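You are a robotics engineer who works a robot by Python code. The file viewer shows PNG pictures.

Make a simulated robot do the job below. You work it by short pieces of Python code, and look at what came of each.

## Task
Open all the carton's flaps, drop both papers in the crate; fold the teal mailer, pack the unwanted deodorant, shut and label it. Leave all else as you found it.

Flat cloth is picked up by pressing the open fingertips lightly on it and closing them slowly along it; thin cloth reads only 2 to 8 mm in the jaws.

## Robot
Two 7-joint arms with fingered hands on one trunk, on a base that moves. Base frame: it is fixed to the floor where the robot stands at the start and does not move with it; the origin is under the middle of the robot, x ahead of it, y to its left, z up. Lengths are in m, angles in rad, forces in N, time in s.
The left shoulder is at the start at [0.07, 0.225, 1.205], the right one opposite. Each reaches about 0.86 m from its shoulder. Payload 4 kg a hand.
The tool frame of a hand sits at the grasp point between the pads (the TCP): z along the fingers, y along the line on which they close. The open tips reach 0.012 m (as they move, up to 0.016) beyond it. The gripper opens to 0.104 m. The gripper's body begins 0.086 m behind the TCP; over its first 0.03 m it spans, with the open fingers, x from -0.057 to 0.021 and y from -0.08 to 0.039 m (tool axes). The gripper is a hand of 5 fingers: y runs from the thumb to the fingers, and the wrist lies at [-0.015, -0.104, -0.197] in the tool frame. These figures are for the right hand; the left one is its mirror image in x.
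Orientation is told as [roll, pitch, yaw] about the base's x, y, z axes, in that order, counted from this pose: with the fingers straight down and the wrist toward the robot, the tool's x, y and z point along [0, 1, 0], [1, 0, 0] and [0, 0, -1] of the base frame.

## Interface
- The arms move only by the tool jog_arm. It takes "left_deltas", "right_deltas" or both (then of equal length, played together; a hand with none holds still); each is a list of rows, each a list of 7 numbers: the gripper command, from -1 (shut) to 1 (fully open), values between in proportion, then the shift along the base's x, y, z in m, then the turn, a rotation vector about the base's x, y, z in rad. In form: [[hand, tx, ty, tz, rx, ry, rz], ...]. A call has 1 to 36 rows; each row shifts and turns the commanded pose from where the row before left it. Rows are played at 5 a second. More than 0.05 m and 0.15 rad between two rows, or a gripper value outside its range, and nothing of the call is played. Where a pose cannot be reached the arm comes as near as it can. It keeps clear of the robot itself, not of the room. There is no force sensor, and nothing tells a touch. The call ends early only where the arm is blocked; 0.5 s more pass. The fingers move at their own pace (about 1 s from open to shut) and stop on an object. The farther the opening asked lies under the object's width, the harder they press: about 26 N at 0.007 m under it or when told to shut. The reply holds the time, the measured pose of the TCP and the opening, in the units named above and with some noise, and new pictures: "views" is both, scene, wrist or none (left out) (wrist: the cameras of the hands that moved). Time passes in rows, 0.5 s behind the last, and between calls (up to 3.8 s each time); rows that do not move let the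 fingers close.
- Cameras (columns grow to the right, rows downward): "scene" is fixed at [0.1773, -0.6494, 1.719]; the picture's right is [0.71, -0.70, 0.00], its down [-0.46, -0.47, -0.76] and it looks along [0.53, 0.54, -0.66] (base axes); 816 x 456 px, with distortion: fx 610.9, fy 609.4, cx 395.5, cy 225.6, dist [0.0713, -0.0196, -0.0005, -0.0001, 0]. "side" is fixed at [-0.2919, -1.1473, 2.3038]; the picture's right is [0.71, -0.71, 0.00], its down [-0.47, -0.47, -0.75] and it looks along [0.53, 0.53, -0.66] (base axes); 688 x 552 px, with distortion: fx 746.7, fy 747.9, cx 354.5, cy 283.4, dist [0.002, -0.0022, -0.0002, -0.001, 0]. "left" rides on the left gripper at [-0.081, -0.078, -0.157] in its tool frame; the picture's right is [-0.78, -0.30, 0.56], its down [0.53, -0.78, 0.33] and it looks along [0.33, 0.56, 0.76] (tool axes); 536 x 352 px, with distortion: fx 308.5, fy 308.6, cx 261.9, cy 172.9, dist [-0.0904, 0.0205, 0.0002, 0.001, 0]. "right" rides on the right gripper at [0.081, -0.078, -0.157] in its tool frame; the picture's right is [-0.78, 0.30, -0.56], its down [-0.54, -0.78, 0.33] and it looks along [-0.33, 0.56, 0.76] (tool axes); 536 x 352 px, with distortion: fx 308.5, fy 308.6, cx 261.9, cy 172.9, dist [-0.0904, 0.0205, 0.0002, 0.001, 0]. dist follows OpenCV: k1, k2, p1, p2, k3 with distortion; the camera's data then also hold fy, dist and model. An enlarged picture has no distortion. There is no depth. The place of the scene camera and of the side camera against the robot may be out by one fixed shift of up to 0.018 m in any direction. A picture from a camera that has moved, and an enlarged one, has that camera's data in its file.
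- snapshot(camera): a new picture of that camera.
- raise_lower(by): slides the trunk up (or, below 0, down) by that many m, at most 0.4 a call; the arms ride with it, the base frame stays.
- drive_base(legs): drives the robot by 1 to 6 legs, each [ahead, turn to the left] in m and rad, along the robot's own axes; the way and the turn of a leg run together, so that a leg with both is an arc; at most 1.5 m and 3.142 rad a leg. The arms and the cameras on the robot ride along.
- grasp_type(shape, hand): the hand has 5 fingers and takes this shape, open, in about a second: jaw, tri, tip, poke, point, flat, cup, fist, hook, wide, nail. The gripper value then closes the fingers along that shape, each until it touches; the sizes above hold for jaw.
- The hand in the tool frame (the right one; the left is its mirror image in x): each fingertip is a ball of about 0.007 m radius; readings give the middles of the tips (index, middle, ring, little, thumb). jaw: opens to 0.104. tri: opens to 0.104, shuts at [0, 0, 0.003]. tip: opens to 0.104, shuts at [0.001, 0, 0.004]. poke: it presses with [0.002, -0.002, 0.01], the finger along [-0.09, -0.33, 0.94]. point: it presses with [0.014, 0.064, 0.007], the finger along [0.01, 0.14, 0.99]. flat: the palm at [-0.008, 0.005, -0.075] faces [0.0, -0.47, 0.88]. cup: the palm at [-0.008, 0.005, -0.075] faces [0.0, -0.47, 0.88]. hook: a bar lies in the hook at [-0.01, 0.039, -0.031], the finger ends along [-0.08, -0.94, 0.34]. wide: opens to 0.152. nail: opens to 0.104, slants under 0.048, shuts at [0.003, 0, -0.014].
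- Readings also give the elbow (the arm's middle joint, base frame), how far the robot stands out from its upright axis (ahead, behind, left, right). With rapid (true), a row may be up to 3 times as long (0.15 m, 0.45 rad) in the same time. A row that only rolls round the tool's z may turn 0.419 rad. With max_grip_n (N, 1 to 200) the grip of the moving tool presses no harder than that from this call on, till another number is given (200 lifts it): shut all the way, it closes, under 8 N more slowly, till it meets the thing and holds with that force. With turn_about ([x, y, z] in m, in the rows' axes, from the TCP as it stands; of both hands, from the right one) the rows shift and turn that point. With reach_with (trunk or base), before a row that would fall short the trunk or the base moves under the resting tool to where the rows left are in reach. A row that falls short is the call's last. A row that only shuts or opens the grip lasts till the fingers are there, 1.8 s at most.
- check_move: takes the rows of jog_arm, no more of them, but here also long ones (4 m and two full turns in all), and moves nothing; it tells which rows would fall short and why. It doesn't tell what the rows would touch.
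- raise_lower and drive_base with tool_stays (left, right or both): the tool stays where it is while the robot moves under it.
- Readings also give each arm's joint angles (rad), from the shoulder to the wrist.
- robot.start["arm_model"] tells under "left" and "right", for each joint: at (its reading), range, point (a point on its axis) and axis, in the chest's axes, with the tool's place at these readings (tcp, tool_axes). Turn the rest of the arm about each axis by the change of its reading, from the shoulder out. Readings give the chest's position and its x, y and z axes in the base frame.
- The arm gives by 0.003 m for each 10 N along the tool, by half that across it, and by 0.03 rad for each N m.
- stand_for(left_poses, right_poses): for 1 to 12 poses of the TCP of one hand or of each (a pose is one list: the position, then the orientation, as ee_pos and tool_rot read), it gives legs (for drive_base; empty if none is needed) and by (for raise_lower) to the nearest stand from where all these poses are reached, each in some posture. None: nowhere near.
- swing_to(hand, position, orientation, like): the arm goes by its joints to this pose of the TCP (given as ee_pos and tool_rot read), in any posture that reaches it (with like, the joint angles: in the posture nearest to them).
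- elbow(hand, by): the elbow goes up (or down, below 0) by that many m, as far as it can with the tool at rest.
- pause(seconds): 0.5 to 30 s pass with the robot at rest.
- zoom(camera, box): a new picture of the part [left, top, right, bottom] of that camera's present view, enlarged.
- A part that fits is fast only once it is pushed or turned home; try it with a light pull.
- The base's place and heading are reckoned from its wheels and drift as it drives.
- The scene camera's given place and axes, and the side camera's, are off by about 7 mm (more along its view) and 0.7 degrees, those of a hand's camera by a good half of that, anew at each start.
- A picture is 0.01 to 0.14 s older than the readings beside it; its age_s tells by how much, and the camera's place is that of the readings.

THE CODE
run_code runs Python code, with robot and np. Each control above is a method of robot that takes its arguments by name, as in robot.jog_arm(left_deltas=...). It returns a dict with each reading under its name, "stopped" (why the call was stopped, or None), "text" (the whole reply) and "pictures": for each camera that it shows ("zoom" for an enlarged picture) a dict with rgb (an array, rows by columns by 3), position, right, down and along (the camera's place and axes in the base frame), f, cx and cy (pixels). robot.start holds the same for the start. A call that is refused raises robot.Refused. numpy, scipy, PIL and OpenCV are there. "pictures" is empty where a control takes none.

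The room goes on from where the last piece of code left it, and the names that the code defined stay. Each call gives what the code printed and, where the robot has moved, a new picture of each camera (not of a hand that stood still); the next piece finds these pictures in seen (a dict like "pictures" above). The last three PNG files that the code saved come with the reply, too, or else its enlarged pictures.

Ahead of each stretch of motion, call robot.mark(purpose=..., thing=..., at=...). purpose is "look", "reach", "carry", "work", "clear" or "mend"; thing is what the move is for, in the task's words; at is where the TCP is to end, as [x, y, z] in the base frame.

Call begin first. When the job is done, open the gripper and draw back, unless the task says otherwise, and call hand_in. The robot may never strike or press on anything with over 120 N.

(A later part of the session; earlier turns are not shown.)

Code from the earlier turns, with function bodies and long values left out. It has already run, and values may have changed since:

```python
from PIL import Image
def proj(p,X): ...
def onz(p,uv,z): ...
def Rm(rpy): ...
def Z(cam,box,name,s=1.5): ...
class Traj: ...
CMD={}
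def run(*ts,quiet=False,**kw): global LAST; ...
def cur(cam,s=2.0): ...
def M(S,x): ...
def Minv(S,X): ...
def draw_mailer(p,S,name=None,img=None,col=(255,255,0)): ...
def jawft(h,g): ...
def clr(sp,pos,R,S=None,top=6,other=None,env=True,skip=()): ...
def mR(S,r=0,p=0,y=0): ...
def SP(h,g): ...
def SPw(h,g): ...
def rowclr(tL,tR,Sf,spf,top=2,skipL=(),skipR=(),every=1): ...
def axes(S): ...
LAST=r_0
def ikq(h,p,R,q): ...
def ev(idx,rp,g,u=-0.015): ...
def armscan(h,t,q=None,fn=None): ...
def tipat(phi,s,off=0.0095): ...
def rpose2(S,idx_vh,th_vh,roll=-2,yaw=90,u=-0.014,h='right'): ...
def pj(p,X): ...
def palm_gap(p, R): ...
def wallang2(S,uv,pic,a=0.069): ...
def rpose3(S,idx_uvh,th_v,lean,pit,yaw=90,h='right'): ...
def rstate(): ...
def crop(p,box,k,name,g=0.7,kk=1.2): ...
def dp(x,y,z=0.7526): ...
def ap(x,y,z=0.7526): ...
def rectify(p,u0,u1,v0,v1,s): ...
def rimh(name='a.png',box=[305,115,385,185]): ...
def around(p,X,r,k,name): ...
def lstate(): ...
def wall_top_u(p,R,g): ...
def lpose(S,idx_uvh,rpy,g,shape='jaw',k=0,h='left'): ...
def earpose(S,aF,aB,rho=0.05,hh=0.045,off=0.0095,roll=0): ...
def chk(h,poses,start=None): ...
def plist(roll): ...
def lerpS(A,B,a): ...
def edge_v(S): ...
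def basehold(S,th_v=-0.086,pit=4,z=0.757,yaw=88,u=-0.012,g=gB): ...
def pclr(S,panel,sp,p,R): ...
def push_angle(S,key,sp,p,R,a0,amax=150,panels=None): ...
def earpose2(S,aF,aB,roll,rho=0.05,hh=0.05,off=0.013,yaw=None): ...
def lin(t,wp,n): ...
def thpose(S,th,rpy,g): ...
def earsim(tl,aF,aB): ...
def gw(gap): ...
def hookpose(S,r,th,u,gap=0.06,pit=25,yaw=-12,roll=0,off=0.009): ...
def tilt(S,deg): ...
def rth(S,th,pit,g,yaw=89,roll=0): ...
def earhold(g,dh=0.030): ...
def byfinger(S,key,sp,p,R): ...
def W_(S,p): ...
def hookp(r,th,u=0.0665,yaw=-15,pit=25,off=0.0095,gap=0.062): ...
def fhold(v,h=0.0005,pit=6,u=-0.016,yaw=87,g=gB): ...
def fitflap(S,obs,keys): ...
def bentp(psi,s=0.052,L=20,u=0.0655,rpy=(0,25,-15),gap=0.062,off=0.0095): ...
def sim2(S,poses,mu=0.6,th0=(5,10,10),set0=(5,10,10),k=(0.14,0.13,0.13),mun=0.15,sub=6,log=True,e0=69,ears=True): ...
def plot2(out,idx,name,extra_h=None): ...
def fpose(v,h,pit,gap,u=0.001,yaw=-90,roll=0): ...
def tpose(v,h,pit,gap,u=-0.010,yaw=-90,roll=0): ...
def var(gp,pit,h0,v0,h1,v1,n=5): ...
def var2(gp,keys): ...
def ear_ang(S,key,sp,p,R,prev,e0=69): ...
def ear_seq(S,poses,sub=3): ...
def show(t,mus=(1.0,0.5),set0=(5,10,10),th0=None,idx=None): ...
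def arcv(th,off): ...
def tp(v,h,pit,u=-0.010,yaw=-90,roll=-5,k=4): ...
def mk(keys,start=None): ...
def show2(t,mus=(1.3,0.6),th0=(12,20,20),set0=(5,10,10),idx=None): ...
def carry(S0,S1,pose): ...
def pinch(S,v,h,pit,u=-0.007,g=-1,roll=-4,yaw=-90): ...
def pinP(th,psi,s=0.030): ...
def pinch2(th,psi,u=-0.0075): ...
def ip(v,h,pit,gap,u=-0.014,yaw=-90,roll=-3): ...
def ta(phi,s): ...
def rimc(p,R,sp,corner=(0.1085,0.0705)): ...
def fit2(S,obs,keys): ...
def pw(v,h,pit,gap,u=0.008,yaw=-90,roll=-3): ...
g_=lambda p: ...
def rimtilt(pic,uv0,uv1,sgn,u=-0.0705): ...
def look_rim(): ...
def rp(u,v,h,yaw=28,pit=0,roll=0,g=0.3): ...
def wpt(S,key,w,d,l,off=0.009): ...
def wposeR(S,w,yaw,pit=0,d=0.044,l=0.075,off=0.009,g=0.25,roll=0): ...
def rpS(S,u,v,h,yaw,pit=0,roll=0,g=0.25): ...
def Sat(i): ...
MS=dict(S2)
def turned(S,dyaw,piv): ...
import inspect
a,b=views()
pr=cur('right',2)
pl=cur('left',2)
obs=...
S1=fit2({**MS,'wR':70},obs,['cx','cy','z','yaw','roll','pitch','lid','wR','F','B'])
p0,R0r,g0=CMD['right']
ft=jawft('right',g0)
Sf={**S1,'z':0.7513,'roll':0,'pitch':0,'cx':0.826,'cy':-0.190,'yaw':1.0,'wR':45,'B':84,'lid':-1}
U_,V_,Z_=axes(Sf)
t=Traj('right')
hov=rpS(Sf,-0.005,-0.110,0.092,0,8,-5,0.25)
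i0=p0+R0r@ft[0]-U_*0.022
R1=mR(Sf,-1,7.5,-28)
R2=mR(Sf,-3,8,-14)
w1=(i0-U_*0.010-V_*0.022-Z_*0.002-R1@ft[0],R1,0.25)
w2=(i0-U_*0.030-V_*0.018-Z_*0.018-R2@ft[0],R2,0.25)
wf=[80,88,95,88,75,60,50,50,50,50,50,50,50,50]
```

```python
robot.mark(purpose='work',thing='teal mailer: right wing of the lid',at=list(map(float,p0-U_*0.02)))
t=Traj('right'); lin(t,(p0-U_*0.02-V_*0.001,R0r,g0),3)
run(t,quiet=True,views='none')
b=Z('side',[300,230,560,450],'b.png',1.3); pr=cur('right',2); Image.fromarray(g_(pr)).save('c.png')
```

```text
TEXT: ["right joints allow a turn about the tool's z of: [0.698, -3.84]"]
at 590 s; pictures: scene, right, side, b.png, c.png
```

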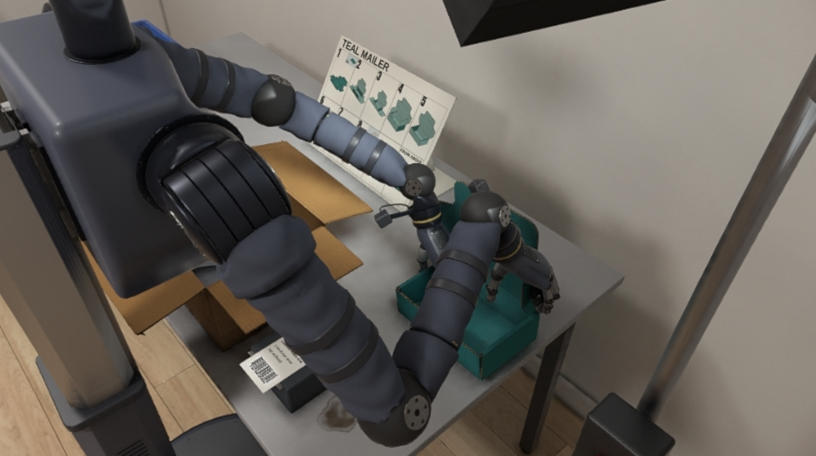

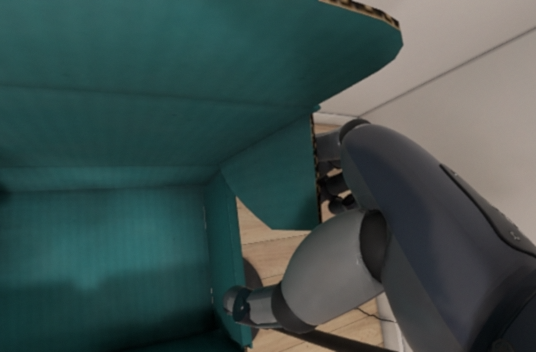

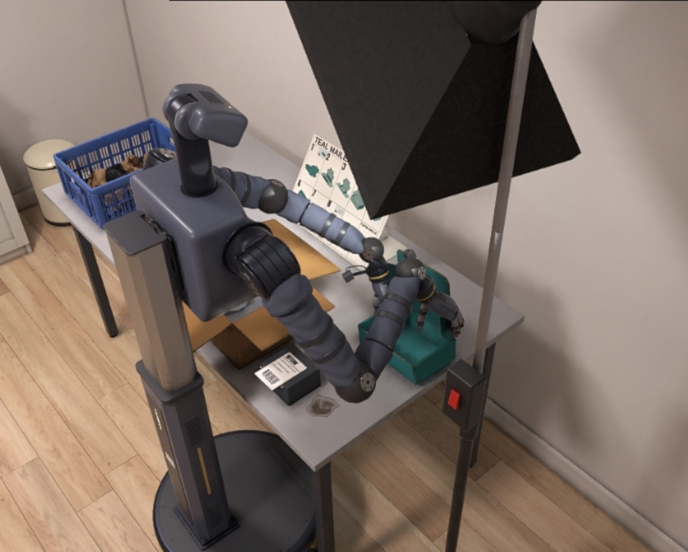

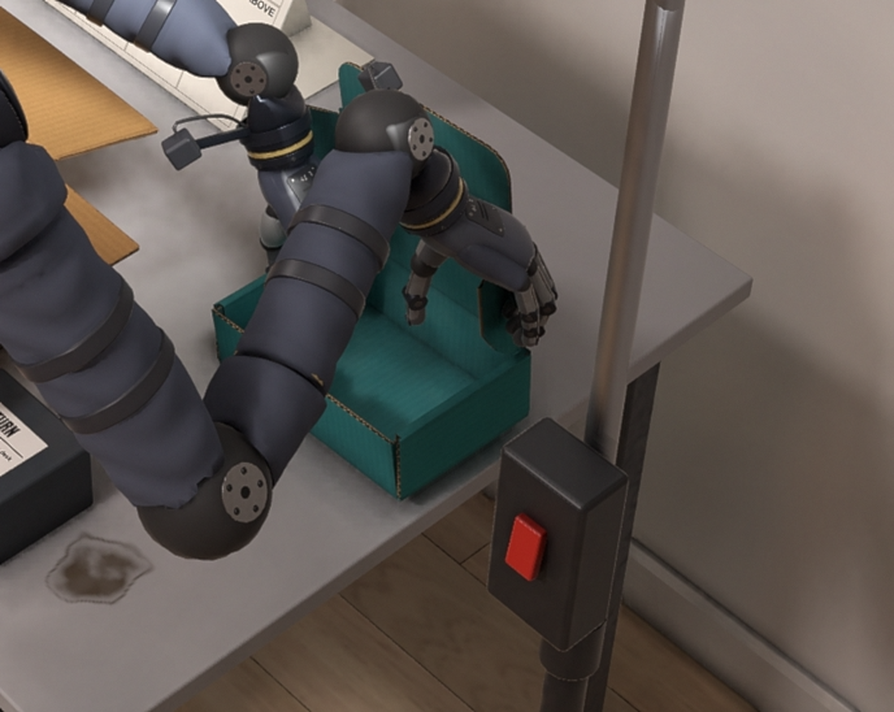

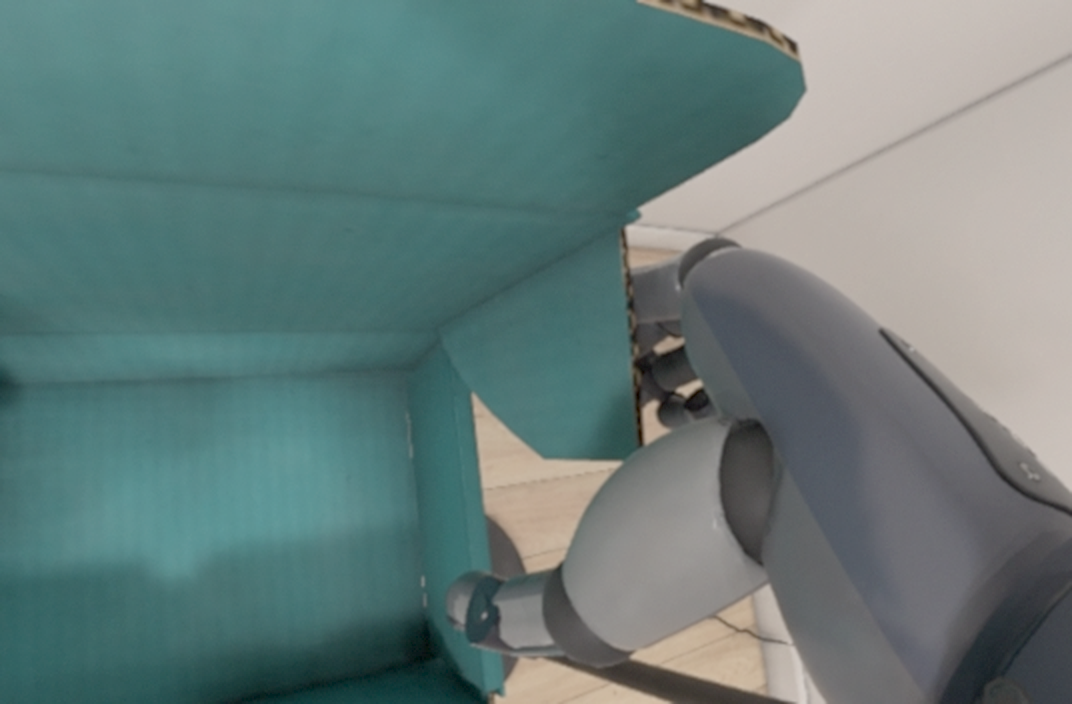

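```python
pl=cur('left',2)
obs=[(b,(214,308),'F',0.068,-0.1125),(b,(218,362),'L',0,0.074),(b,(397,438),'F',0.068,0.1125),(b,(401,499),'R',0,-0.074),(b,(528,410),'R',0,0.074),(b,(529,350),'R',0.068,0.074),
(pr,(441,331),'lid',0,-0.105),(pr,(639,213),'lid',0.143,-0.105),(pr,(543,458),'wR',0.058,0.062),(pr,(623,230),'wR',0,0.135),(pr,(641,461),'wR',0.058,0.115)]
S2=fit2(S1,obs,['cx','cy','z','yaw','roll','pitch','lid','wR','B'])
Image.fromarray(np.vstack([draw_mailer(pr,S2),draw_mailer(pl,S2)])).save('c.png')
p0,R0r,g0=CMD['right']; print(np.round([Minv(S2,p0+R0r@f) for f in ft],3)); print(clr(SP('right',g0),p0,R0r,S2))
```

```text
{'cx': 0.8169, 'cy': -0.1889, 'z': 0.7641, 'yaw': -2.4623, 'roll': -4.4832, 'pitch': 0.282, 'lid': 3.6142, 'wR': 78.552, 'B': 90.5176} [-1. -0.  0. -1. -1.  1.  2. -2. -1.  0.  0.  1.  0. -1.  3.  3.  2.  2. -3. -3. -2. -1.]
[[ 0.046 -0.113  0.127]
 [ 0.037 -0.127  0.125]
 [ 0.029 -0.142  0.128]
 [ 0.021 -0.156  0.143]
 [-0.023 -0.075  0.142]]
-4.1 wR idx3- | -1.1 wR palm- | -0.7 wR idx1- | 0.3 wR idx2- | 1.9 wR idxN- | 2.1 lid palm+
at 590 s; pictures: c.png
```

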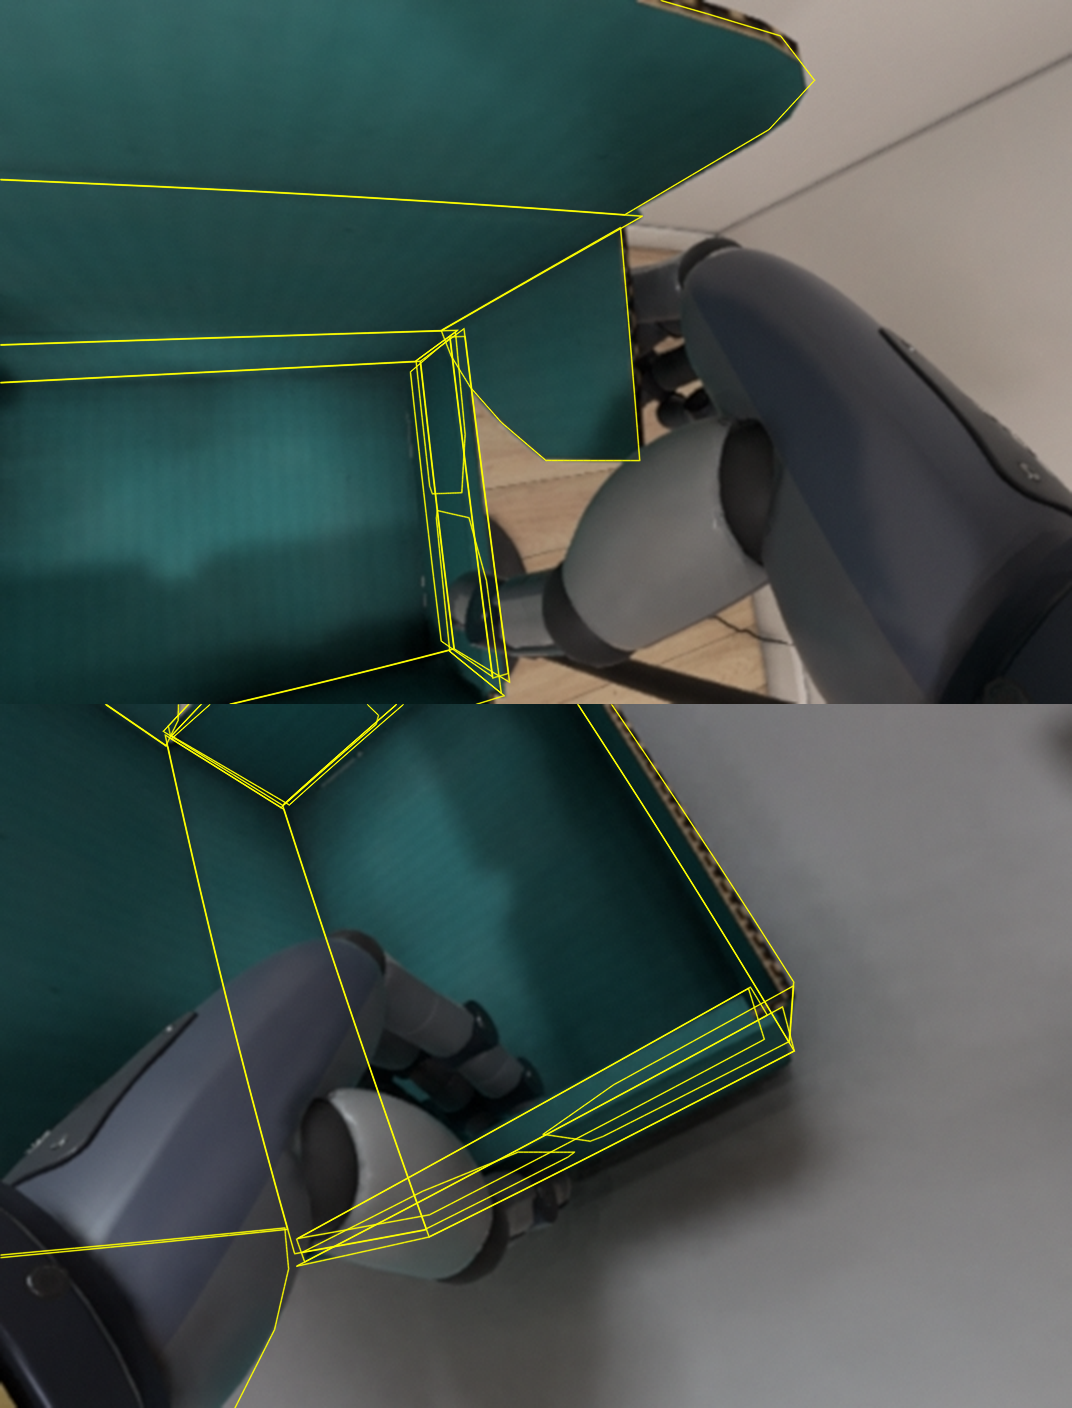

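```python
Sf={**S2,'z':0.7513,'roll':0,'pitch':0,'cx':0.822,'cy':-0.191,'yaw':-1.0,'wR':42,'B':85,'lid':0}
print(np.round(Minv(Sf,p0+R0r@ft[0]),3))
hov=rpS(Sf,-0.005,-0.110,0.097,0,8,-5,0.25)
t=Traj('right').via([rpS(Sf,0.036,-0.135,0.143,-33,7.5,0),rpS(Sf,0.024,-0.155,0.138,-26,7.5,-1),rpS(Sf,-0.002,-0.138,0.122,-10,8,-3),hov],v=0.03,smooth=0.012)
wf=[88,80,60,45,42,42,42,42,42,42,42,42,42,42]
for i,(p,R,g) in enumerate(zip(t.p,t.R,t.g)):
    print(i,np.round(Minv(Sf,p+R@ft[0]),3),clr(SP('right',g),p,R,{**Sf,'wR':wf[i]},top=3,other=(SPw('left',gw(0.012)),CMD['left'][0],CMD['left'][1])))
print(armscan('right',t)[0])
robot.mark(purpose='reach',thing='teal mailer: top of the right wall',at=list(map(float,hov[0])))
run(t,quiet=True,views='none')
b=Z('side',[300,230,560,450],'b.png',1.3); a=Z('scene',[300,150,680,456],'a.png',1.3); pr=cur('right',2); pl=cur('left',2); Image.fromarray(np.vstack([g_(pr),g_(pl)])).save('c.png')
```

```text
[ 0.039 -0.102  0.148]
0 [ 0.039 -0.102  0.148] -10.3 wR idx1- | -9.8 wR idx2- | -7.8 wR idx3+
1 [ 0.038 -0.117  0.146] -4.3 wR idx3- | -2.1 wR idx1- | -1.5 wR idx2-
2 [ 0.032 -0.142  0.141] 0.3 wR idx1- | 1.0 wR idx3- | 1.5 wR idx2-
3 [ 0.021 -0.152  0.136] 6.1 wR idx1+ | 6.8 wR idx2+ | 11.6 wR idx3+
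4 [ 0.009 -0.145  0.129] 16.3 wR idx1+ | 17.0 wR idx2+ | 21.9 wR mid1+
5 [-0.001 -0.136  0.121] 25.2 wR mid1+ | 25.9 wR mid2+ | 28.2 wR idx1+
6 [-0.004 -0.119  0.105] 25.9 R idxN- | 25.9 R1 idxN- | 26.0 wR ring1+
7 [-0.005 -0.11   0.097] 18.2 R1 idxN- | 18.2 R2 idxN- | 18.8 R idxN+
[167, 160, 147, 134, 129, 125, 128, 130]
TEXT: ["right joints allow a turn about the tool's z of: [2.094, -3.491]"]
at 592 s; pictures: scene, right, side, b.png, a.png, c.png
```

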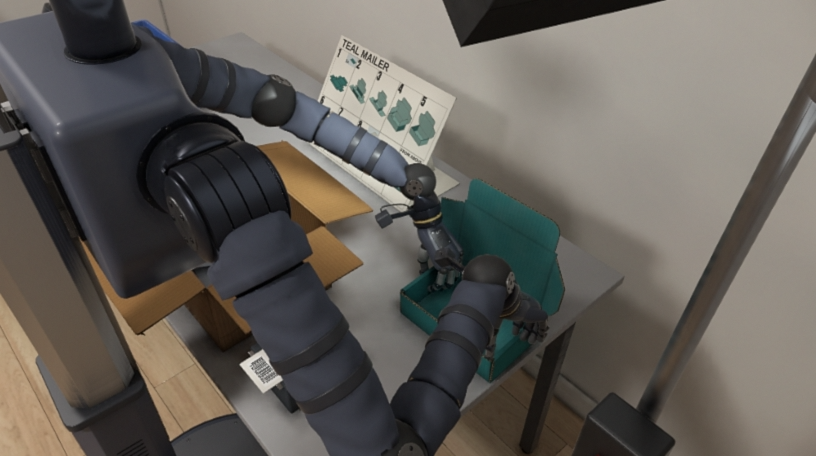

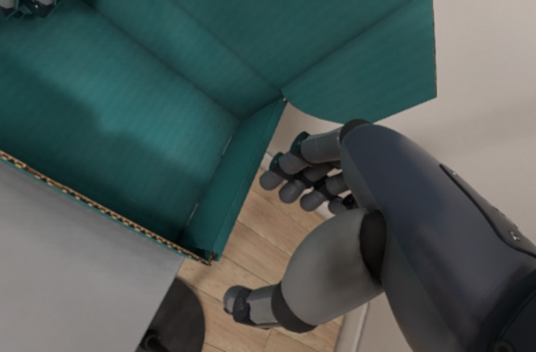

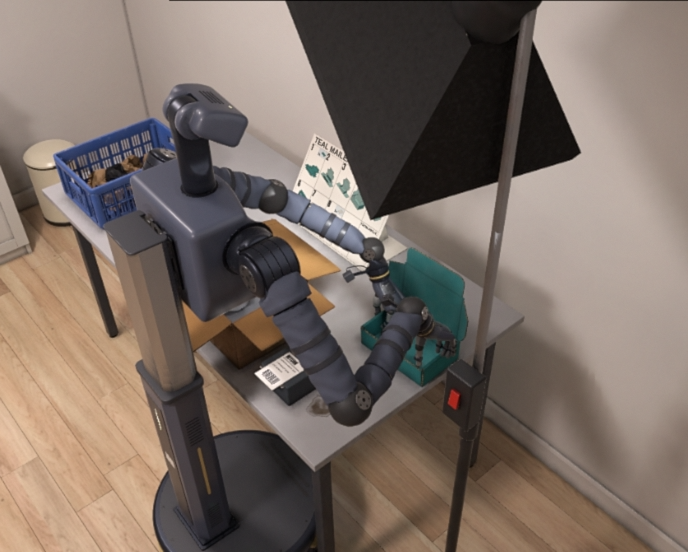

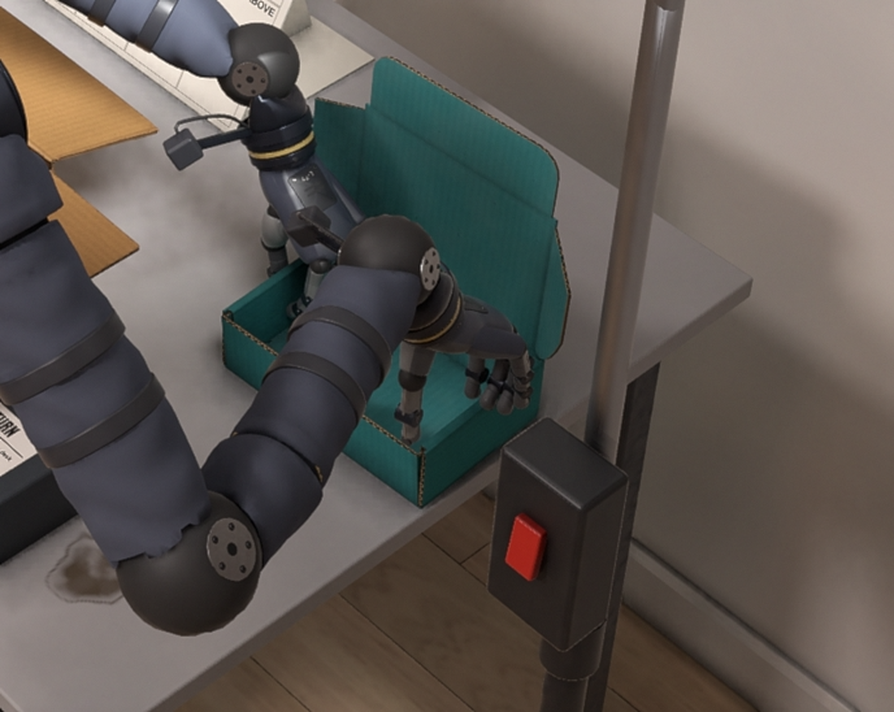

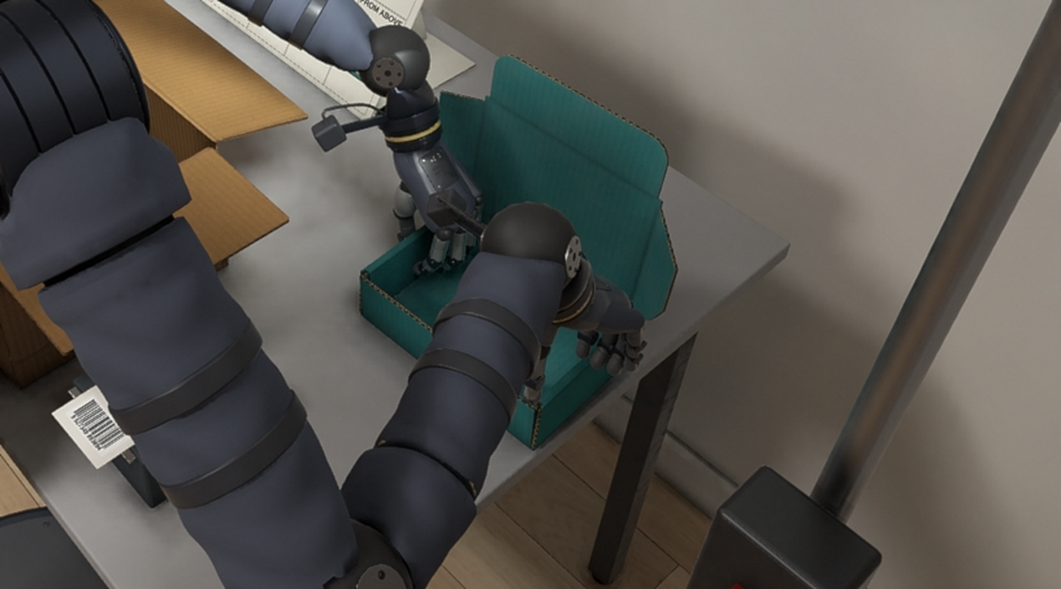

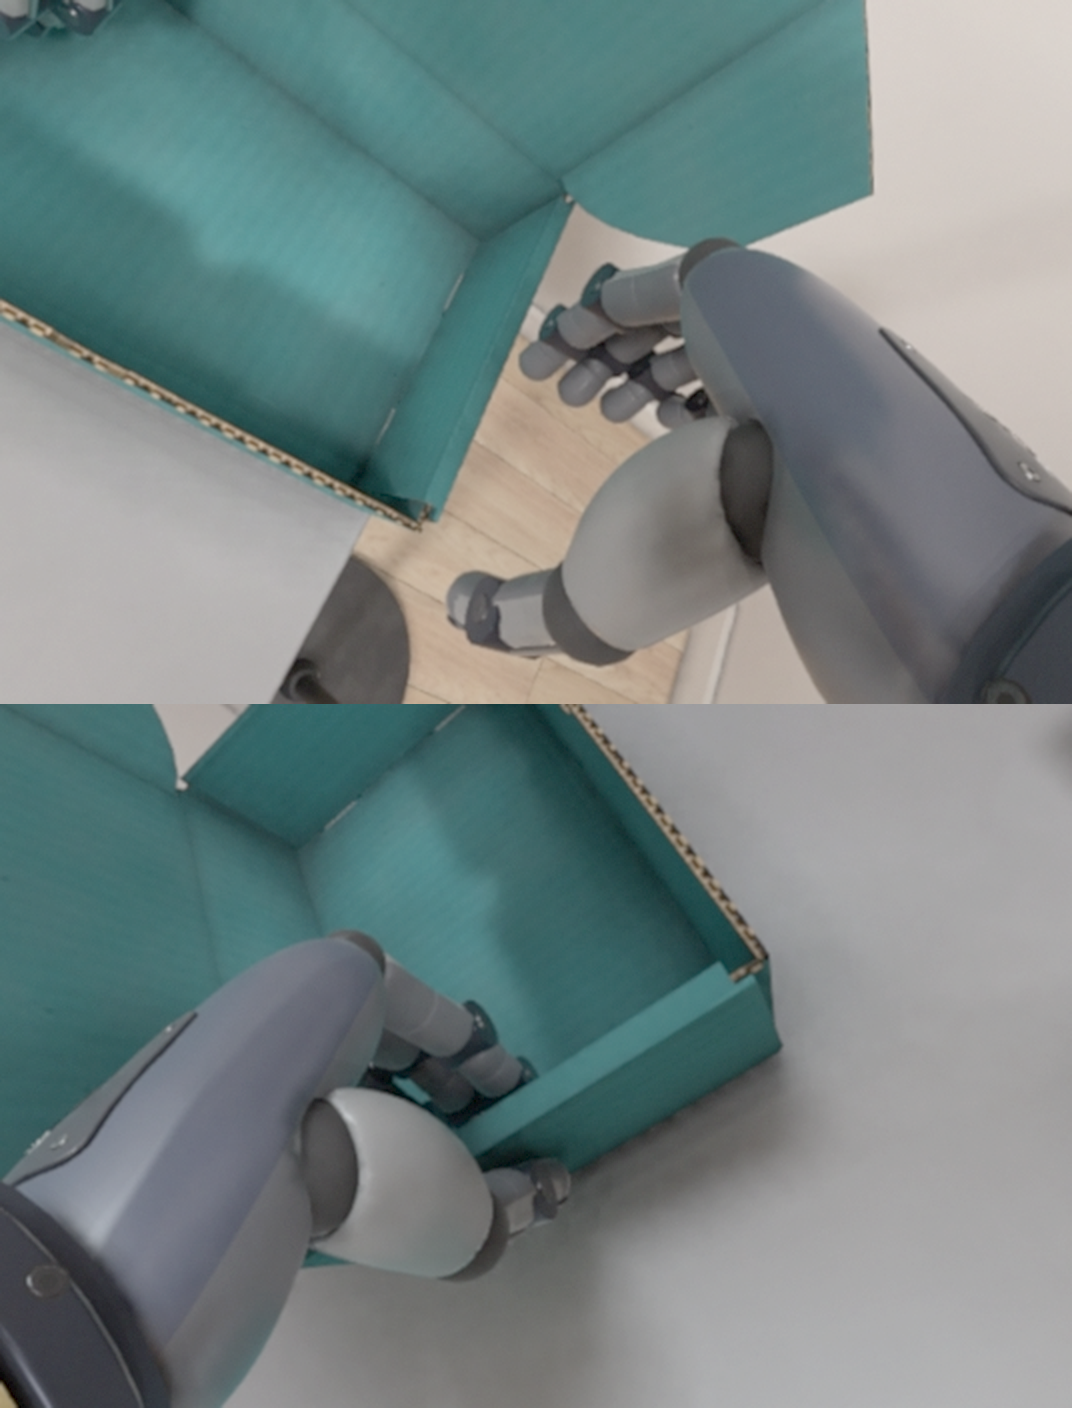

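```python
obs=[(a,(362,271),'F',0.068,-0.1125),(a,(360,313),'L',0,0.074),(a,(533,449),'R',0,-0.074),(a,(485,100),'lid',0.143,0.105),(a,(661,200),'lid',0.143,-0.105),(a,(677,268),'wR',0.058,0.115),(a,(441,92),'wL',0.058,0.115),
(b,(224,313),'F',0.068,-0.1125),(b,(225,365),'L',0,0.074),(b,(421,450),'F',0.068,0.1125),(b,(420,507),'R',0,-0.074),(b,(570,291),'wR',0.058,0.115),(b,(316,98),'wL',0.058,0.115),(b,(556,219),'lid',0.143,-0.105),
(pl,(766,255),'F',0.068,-0.1125),(pl,(780,343),'L',0,0.074),(pl,(177,86),'lid',0,-0.105),
(pr,(563,181),'lid',0,-0.105),(pr,(873,193),'wR',0.058,0.115),(pr,(421,527),'F',0.068,0.1125)]
S3=fit2(Sf,obs,['cx','cy','z','yaw','roll','pitch','lid','wR','wL','F','B'])
MS=fit2(Sf,obs,['cx','cy','yaw','lid','wR','wL','F','B'])
Image.fromarray(np.vstack([draw_mailer(pr,MS),draw_mailer(pl,MS)])).save('c.png')
zr=Z('right',[170,200,250,280],None,1.5); Image.fromarray(g_(zr)).save('a.png')
print(edge_v(MS))
```

```text
{'cx': 0.8264, 'cy': -0.1899, 'z': 0.7538, 'yaw': 0.7779, 'roll': -0.2991, 'pitch': 0.0819, 'lid': -1.1518, 'wR': 36.8213, 'wL': -1.8707, 'F': 85.9586, 'B': 87.4329} [-1.  3.  1.  1.  0. -1.  0. -4.  1.  2. -1.  1.  0. -0. -1.  1. -0. -1. -3.  2.  0. -1. -2.  3. -0.  1. -0.  2. -0.  1.  1.  1.  0.  3. -2.  1.  3. -1.  5.  1.]
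{'cx': 0.827, 'cy': -0.19, 'yaw': 0.9792, 'lid': -2.2022, 'wR': 36.3454, 'wL': -1.0454, 'F': 85.7015, 'B': 87.6408} [-1.  5.  2.  2.  1.  1.  2. -3.  2.  3.  1.  2.  1.  1. -1.  3.  0.  1. -2.  5.  1.  1.  1.  4.  1.  2.  2.  3. -0.  1.  1.  2.  5.  7. -5.  2. -4. -1.  3. -1.]
-0.12305374903456617
at 592 s; pictures: c.png, a.png
```

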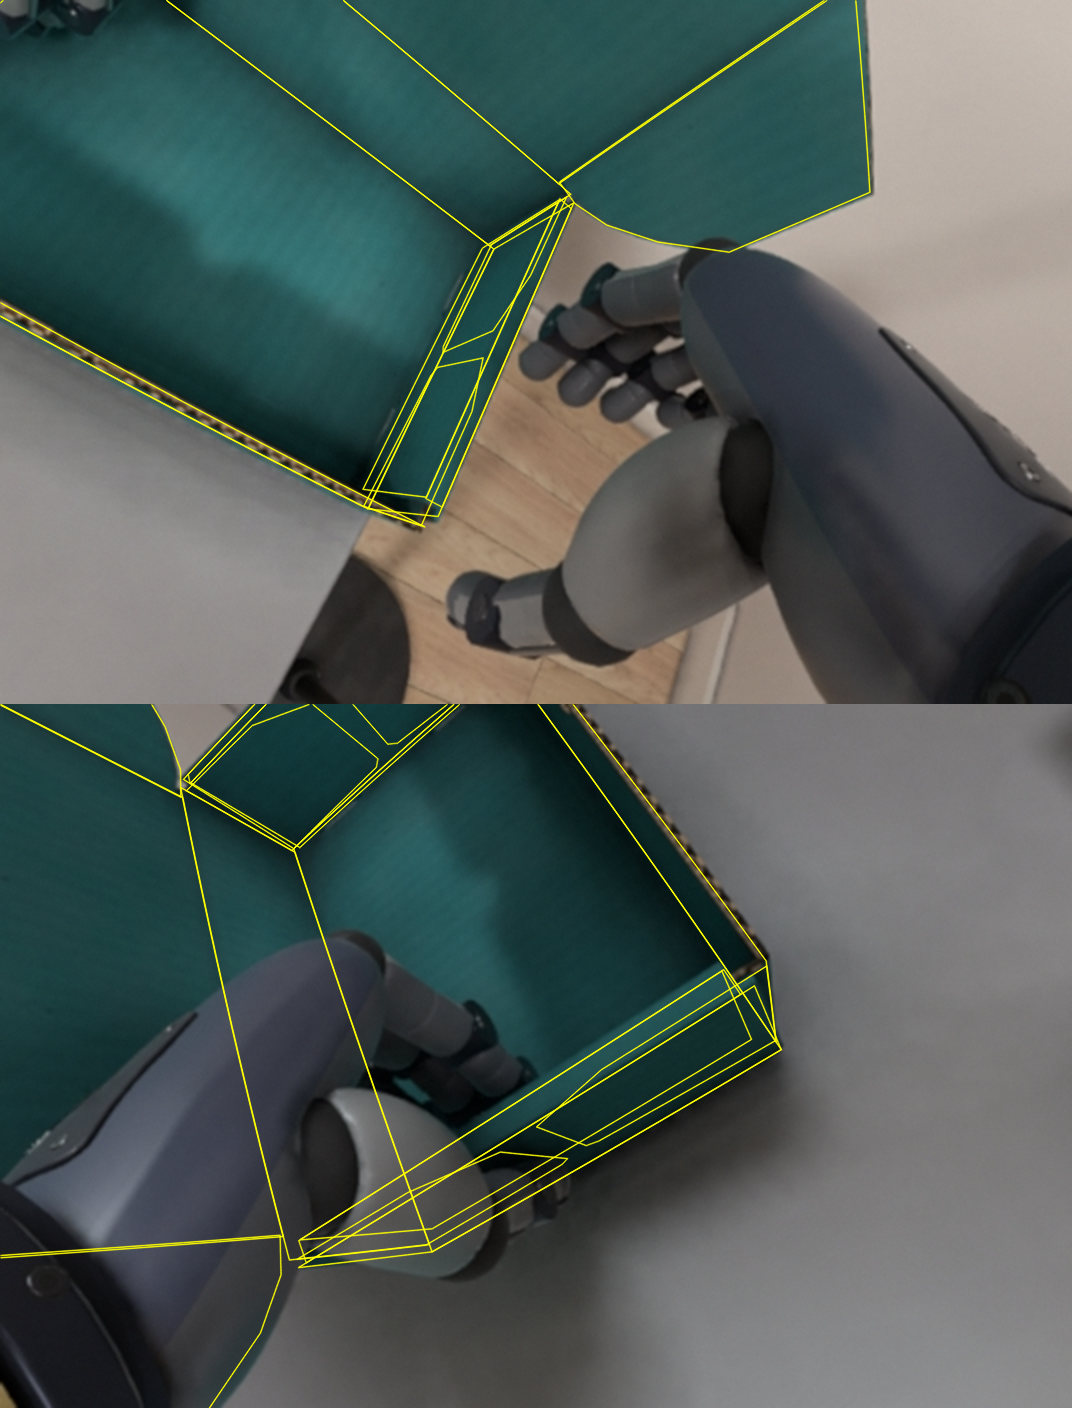

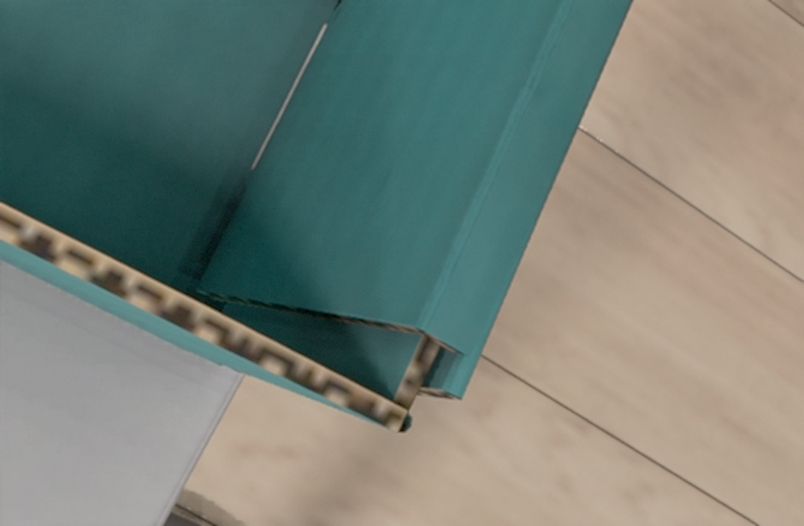

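```python
for uv,hh in (((422,330),0.0712),((463,355),0.070),((633,0),0.070),((578,0),0.0712)):
    print(np.round(Minv(MS,onz(zr,uv,0.7513+hh) if True else 0),4))
p0,R0r,g0=CMD['right']; print(proj(pr,p0+R0r@ft[0]),proj(pr,p0+R0r@ft[4]))
print(rimtilt(zr,(463,355),(422,330),-1))
```

```text
[-0.0722 -0.1078  0.0712]
[-0.0724 -0.1139  0.07  ]
[-0.0281 -0.1157  0.07  ]
[-0.0321 -0.1088  0.0712]
[[535.7444 348.9011]] [[472.8544 584.6003]]
(array([6.42, 1.79]), 15.6)
at 592 s; pictures: none, as the robot has not moved
```

```python
w=lambda h: rpS(MS,-0.005,-0.1095,h,0,8,-5,0.25)
t=Traj('right'); lin(t,w(0.084),1); lin(t,w(0.077),1); lin(t,w(0.068),3); t.hold(1)
robot.mark(purpose='work',thing='teal mailer: press the top of the right wall down',at=list(map(float,w(0.068)[0])))
run(t,views='none')
zr=Z('right',[190,180,270,260],None,1.5); pr=cur('right',2); Image.fromarray(g_(zr)).save('a.png'); Image.fromarray(g_(pr)).save('c.png')
print(np.round(np.array(LAST['right_ee_pos'])-CMD['right'][0],4))
```

```text
TEXT: ["right joints allow a turn about the tool's z of: [3.665, -3.316]"]
t 593.5 stopped None chest [0.3435, 0.0585, 1.3019] base [0.3462, 0.0576, -0.084]
  right jaw pos [0.7854, -0.3076, 0.839] rpy [-4.5  6.1  1.3] gap 0.0642 err mm [-0.  -1.7 10.4] deg [ 0.5 -1.9  0.2]
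    q [0.045, 0.761, -0.339, 1.824, 0.48, -1.087, 0.344] elbow [0.4107, -0.3971, 1.0601]
[-0.     -0.0017  0.0104]
at 593 s; pictures: scene, right, side, a.png, c.png
```

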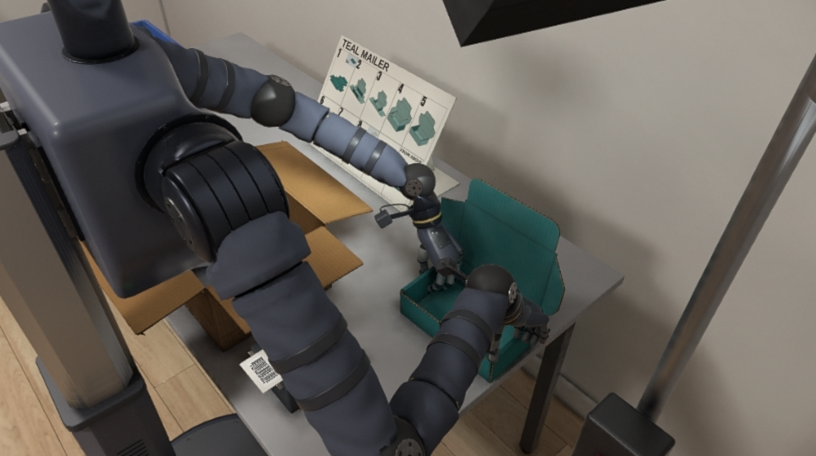

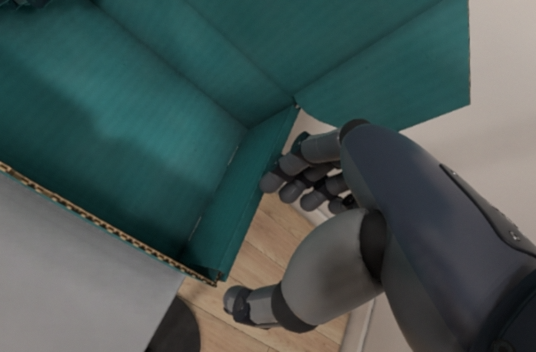

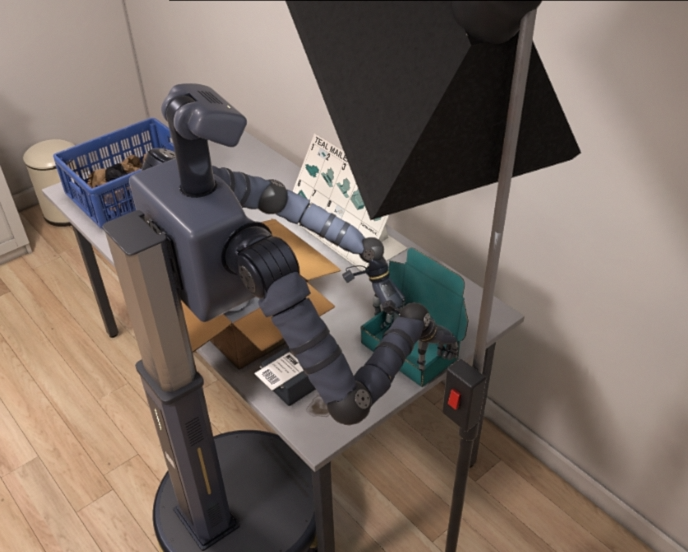

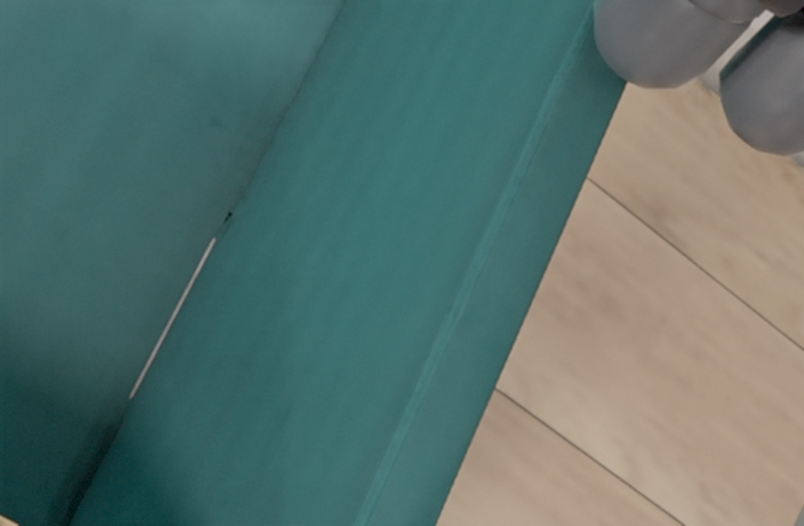

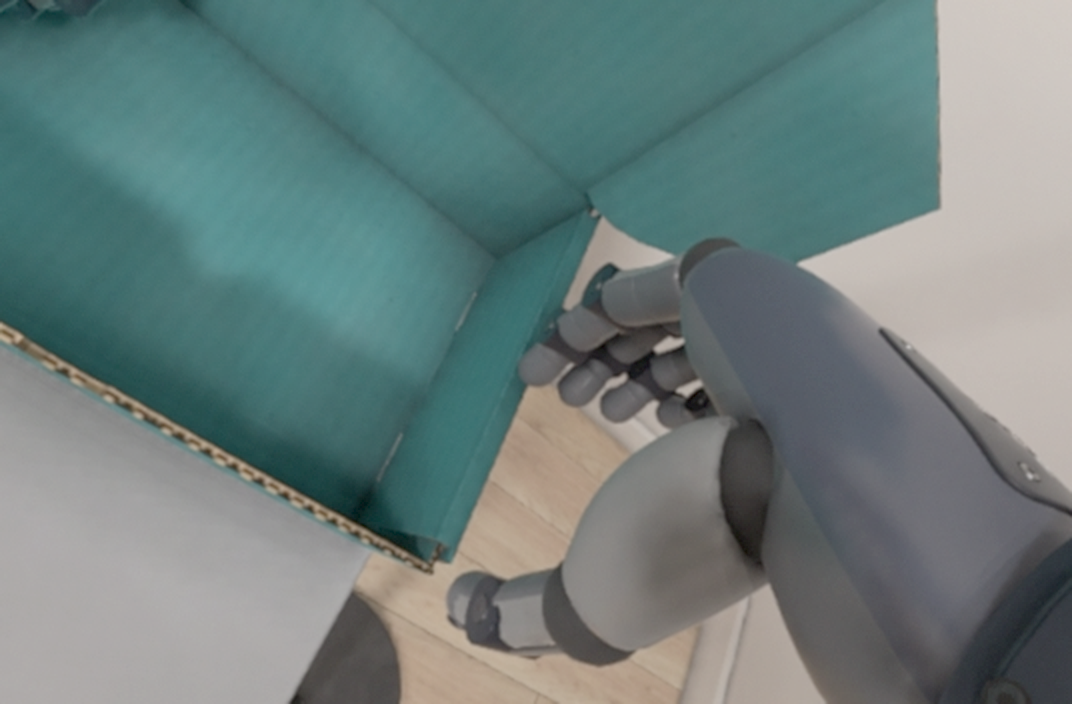

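```python
zr=Z('right',[180,225,250,295],None,1.5); Image.fromarray(g_(zr)).save('a.png')
zl=Z('left',[140,0,260,80],None,1.5); Image.fromarray(g_(zl)).save('b.png')
zl2=Z('left',[345,110,405,170],None,1.5); Image.fromarray(g_(zl2)).save('c.png')
```

```text
at 593 s; pictures: a.png, b.png, c.png
```

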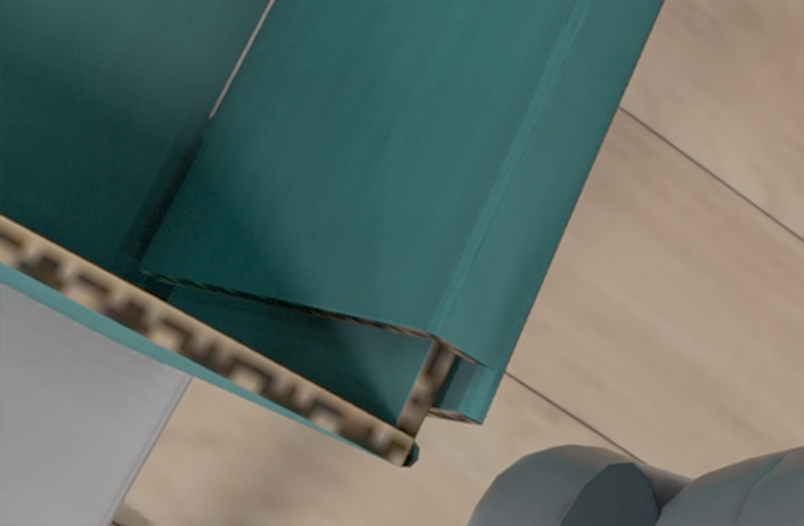

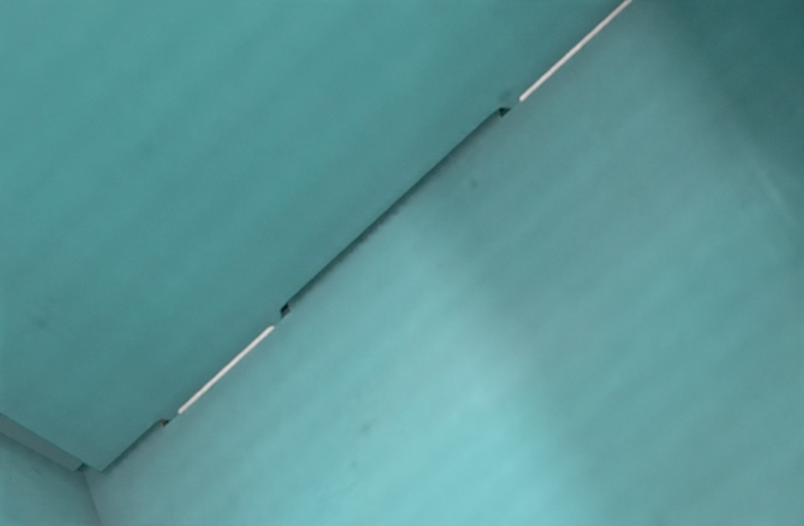

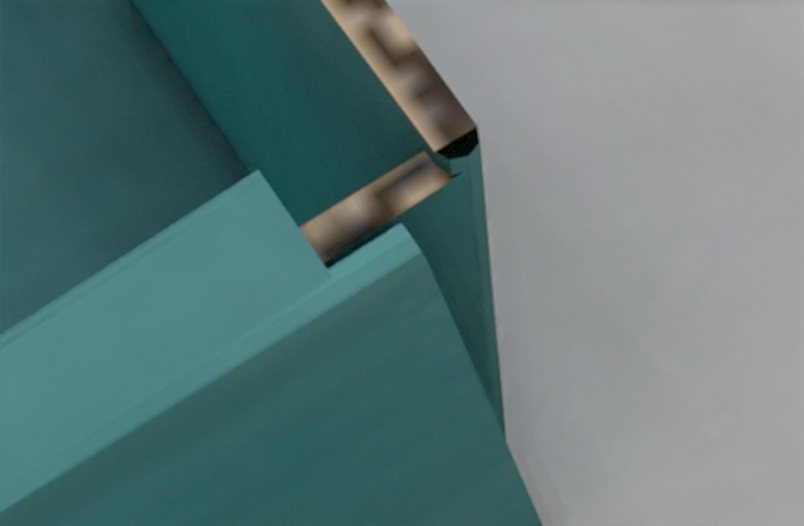

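```python
print(rimtilt(zr,(484,364),(430,337),-1))
for cam in ('scene','side'):
    p=cur(cam,1.0); print(cam,np.round(proj(p,np.array([M(MS,[-0.035,0.106,0.0015]),M(MS,[0.035,0.106,0.0015])]))))
za=Z('scene',[395,260,475,325],None,1.5); Image.fromarray(g_(za)).save('a.png')
zb=Z('side',[358,298,408,348],None,1.5); Image.fromarray(g_(zb)).save('b.png')
zl=Z('left',[155,38,195,75],None,1.5); Image.fromarray(g_(zl)).save('c.png')
```

```text
(array([ 5.05, -1.2 ]), -13.3)
scene [[418. 305.]
 [440. 287.]]
side [[373. 338.]
 [390. 325.]]
at 593 s; pictures: a.png, b.png, c.png
```

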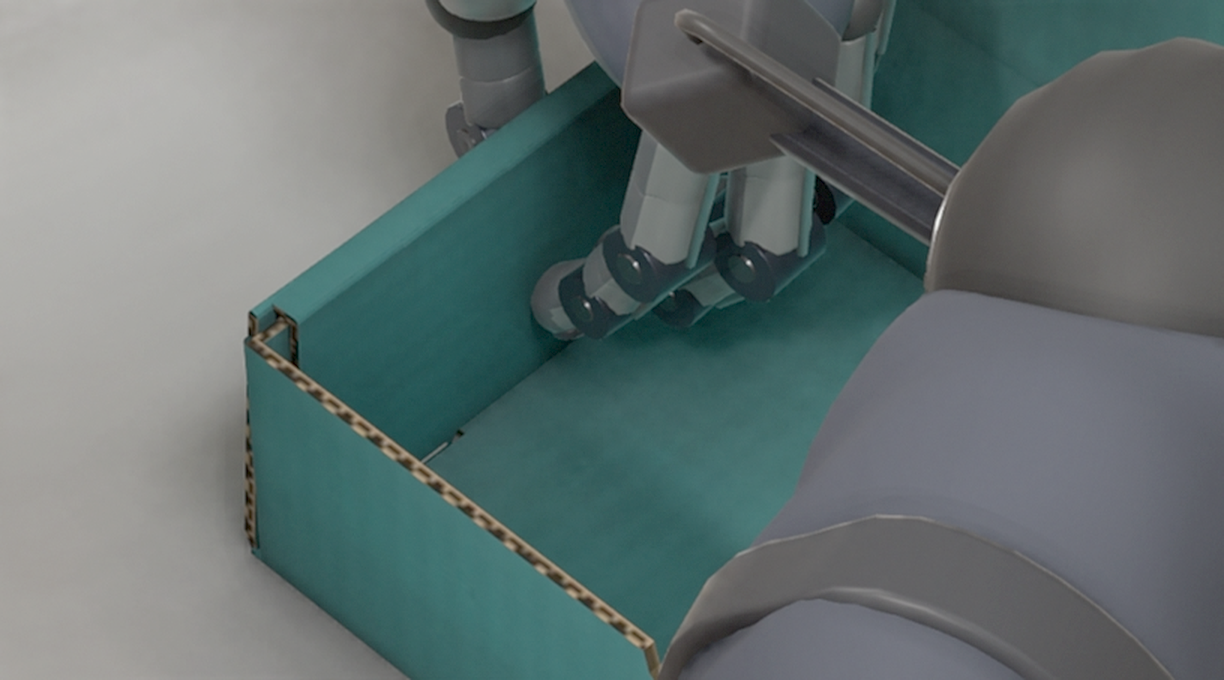

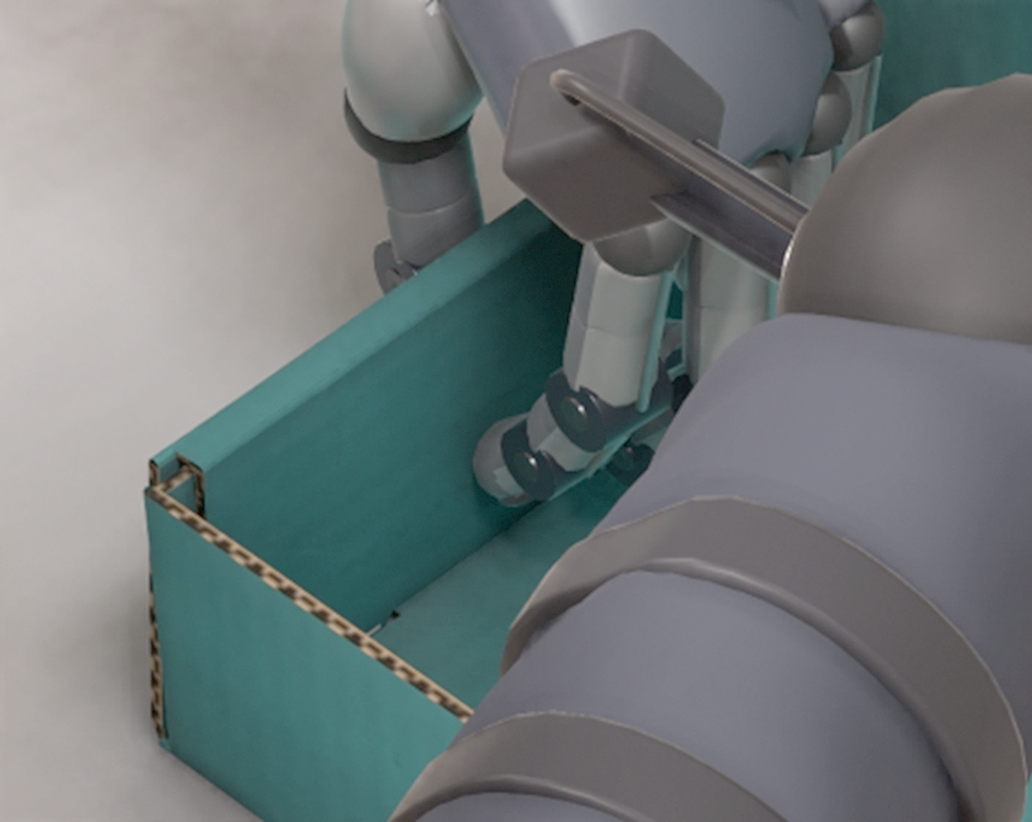

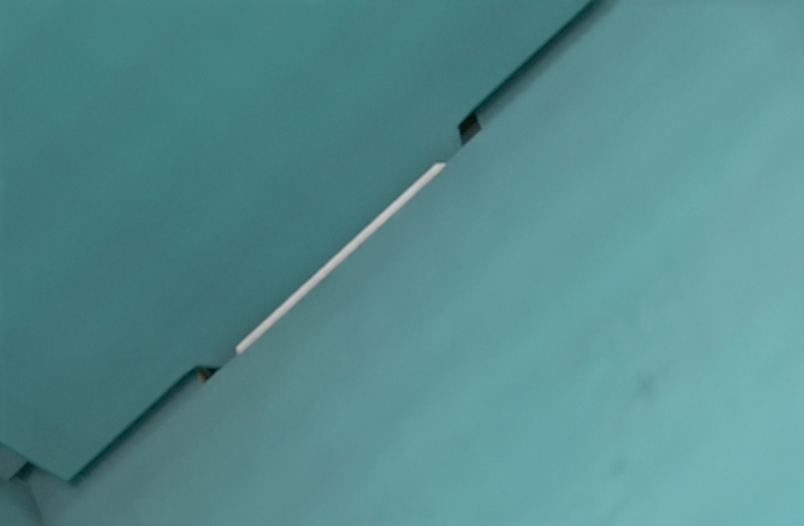

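```python
zr2=Z('right',[245,160,295,205],None,1.5); Image.fromarray(g_(zr2)).save('a.png')
zl3=Z('left',[80,0,140,50],None,1.5); Image.fromarray(g_(zl3)).save('b.png')
zb=Z('side',[405,335,465,390],None,1.2); Image.fromarray(g_(zb)).save('c.png')
pm=np.array(LAST['right_ee_pos']); Rm_=Rm(*LAST['right_tool_rot']) if False else None
print([k for k in LAST.keys() if 'right' in k])
print(np.round(Minv(MS,zl['position']),3),np.round(Minv(MS,zr['position']),3),np.round(Minv(MS,za['position']),3))
```

```text
['right_ee_pos', 'right_tool_rot', 'right_finger_gap', 'right_shape', 'right_fingertips', 'right_joint angles', 'right_elbow', "right joints allow a turn about the tool's z of"]
[-0.065  0.164  0.204] [-0.101 -0.022  0.244] [-0.656 -0.445  0.963]
at 593 s; pictures: a.png, b.png, c.png
```

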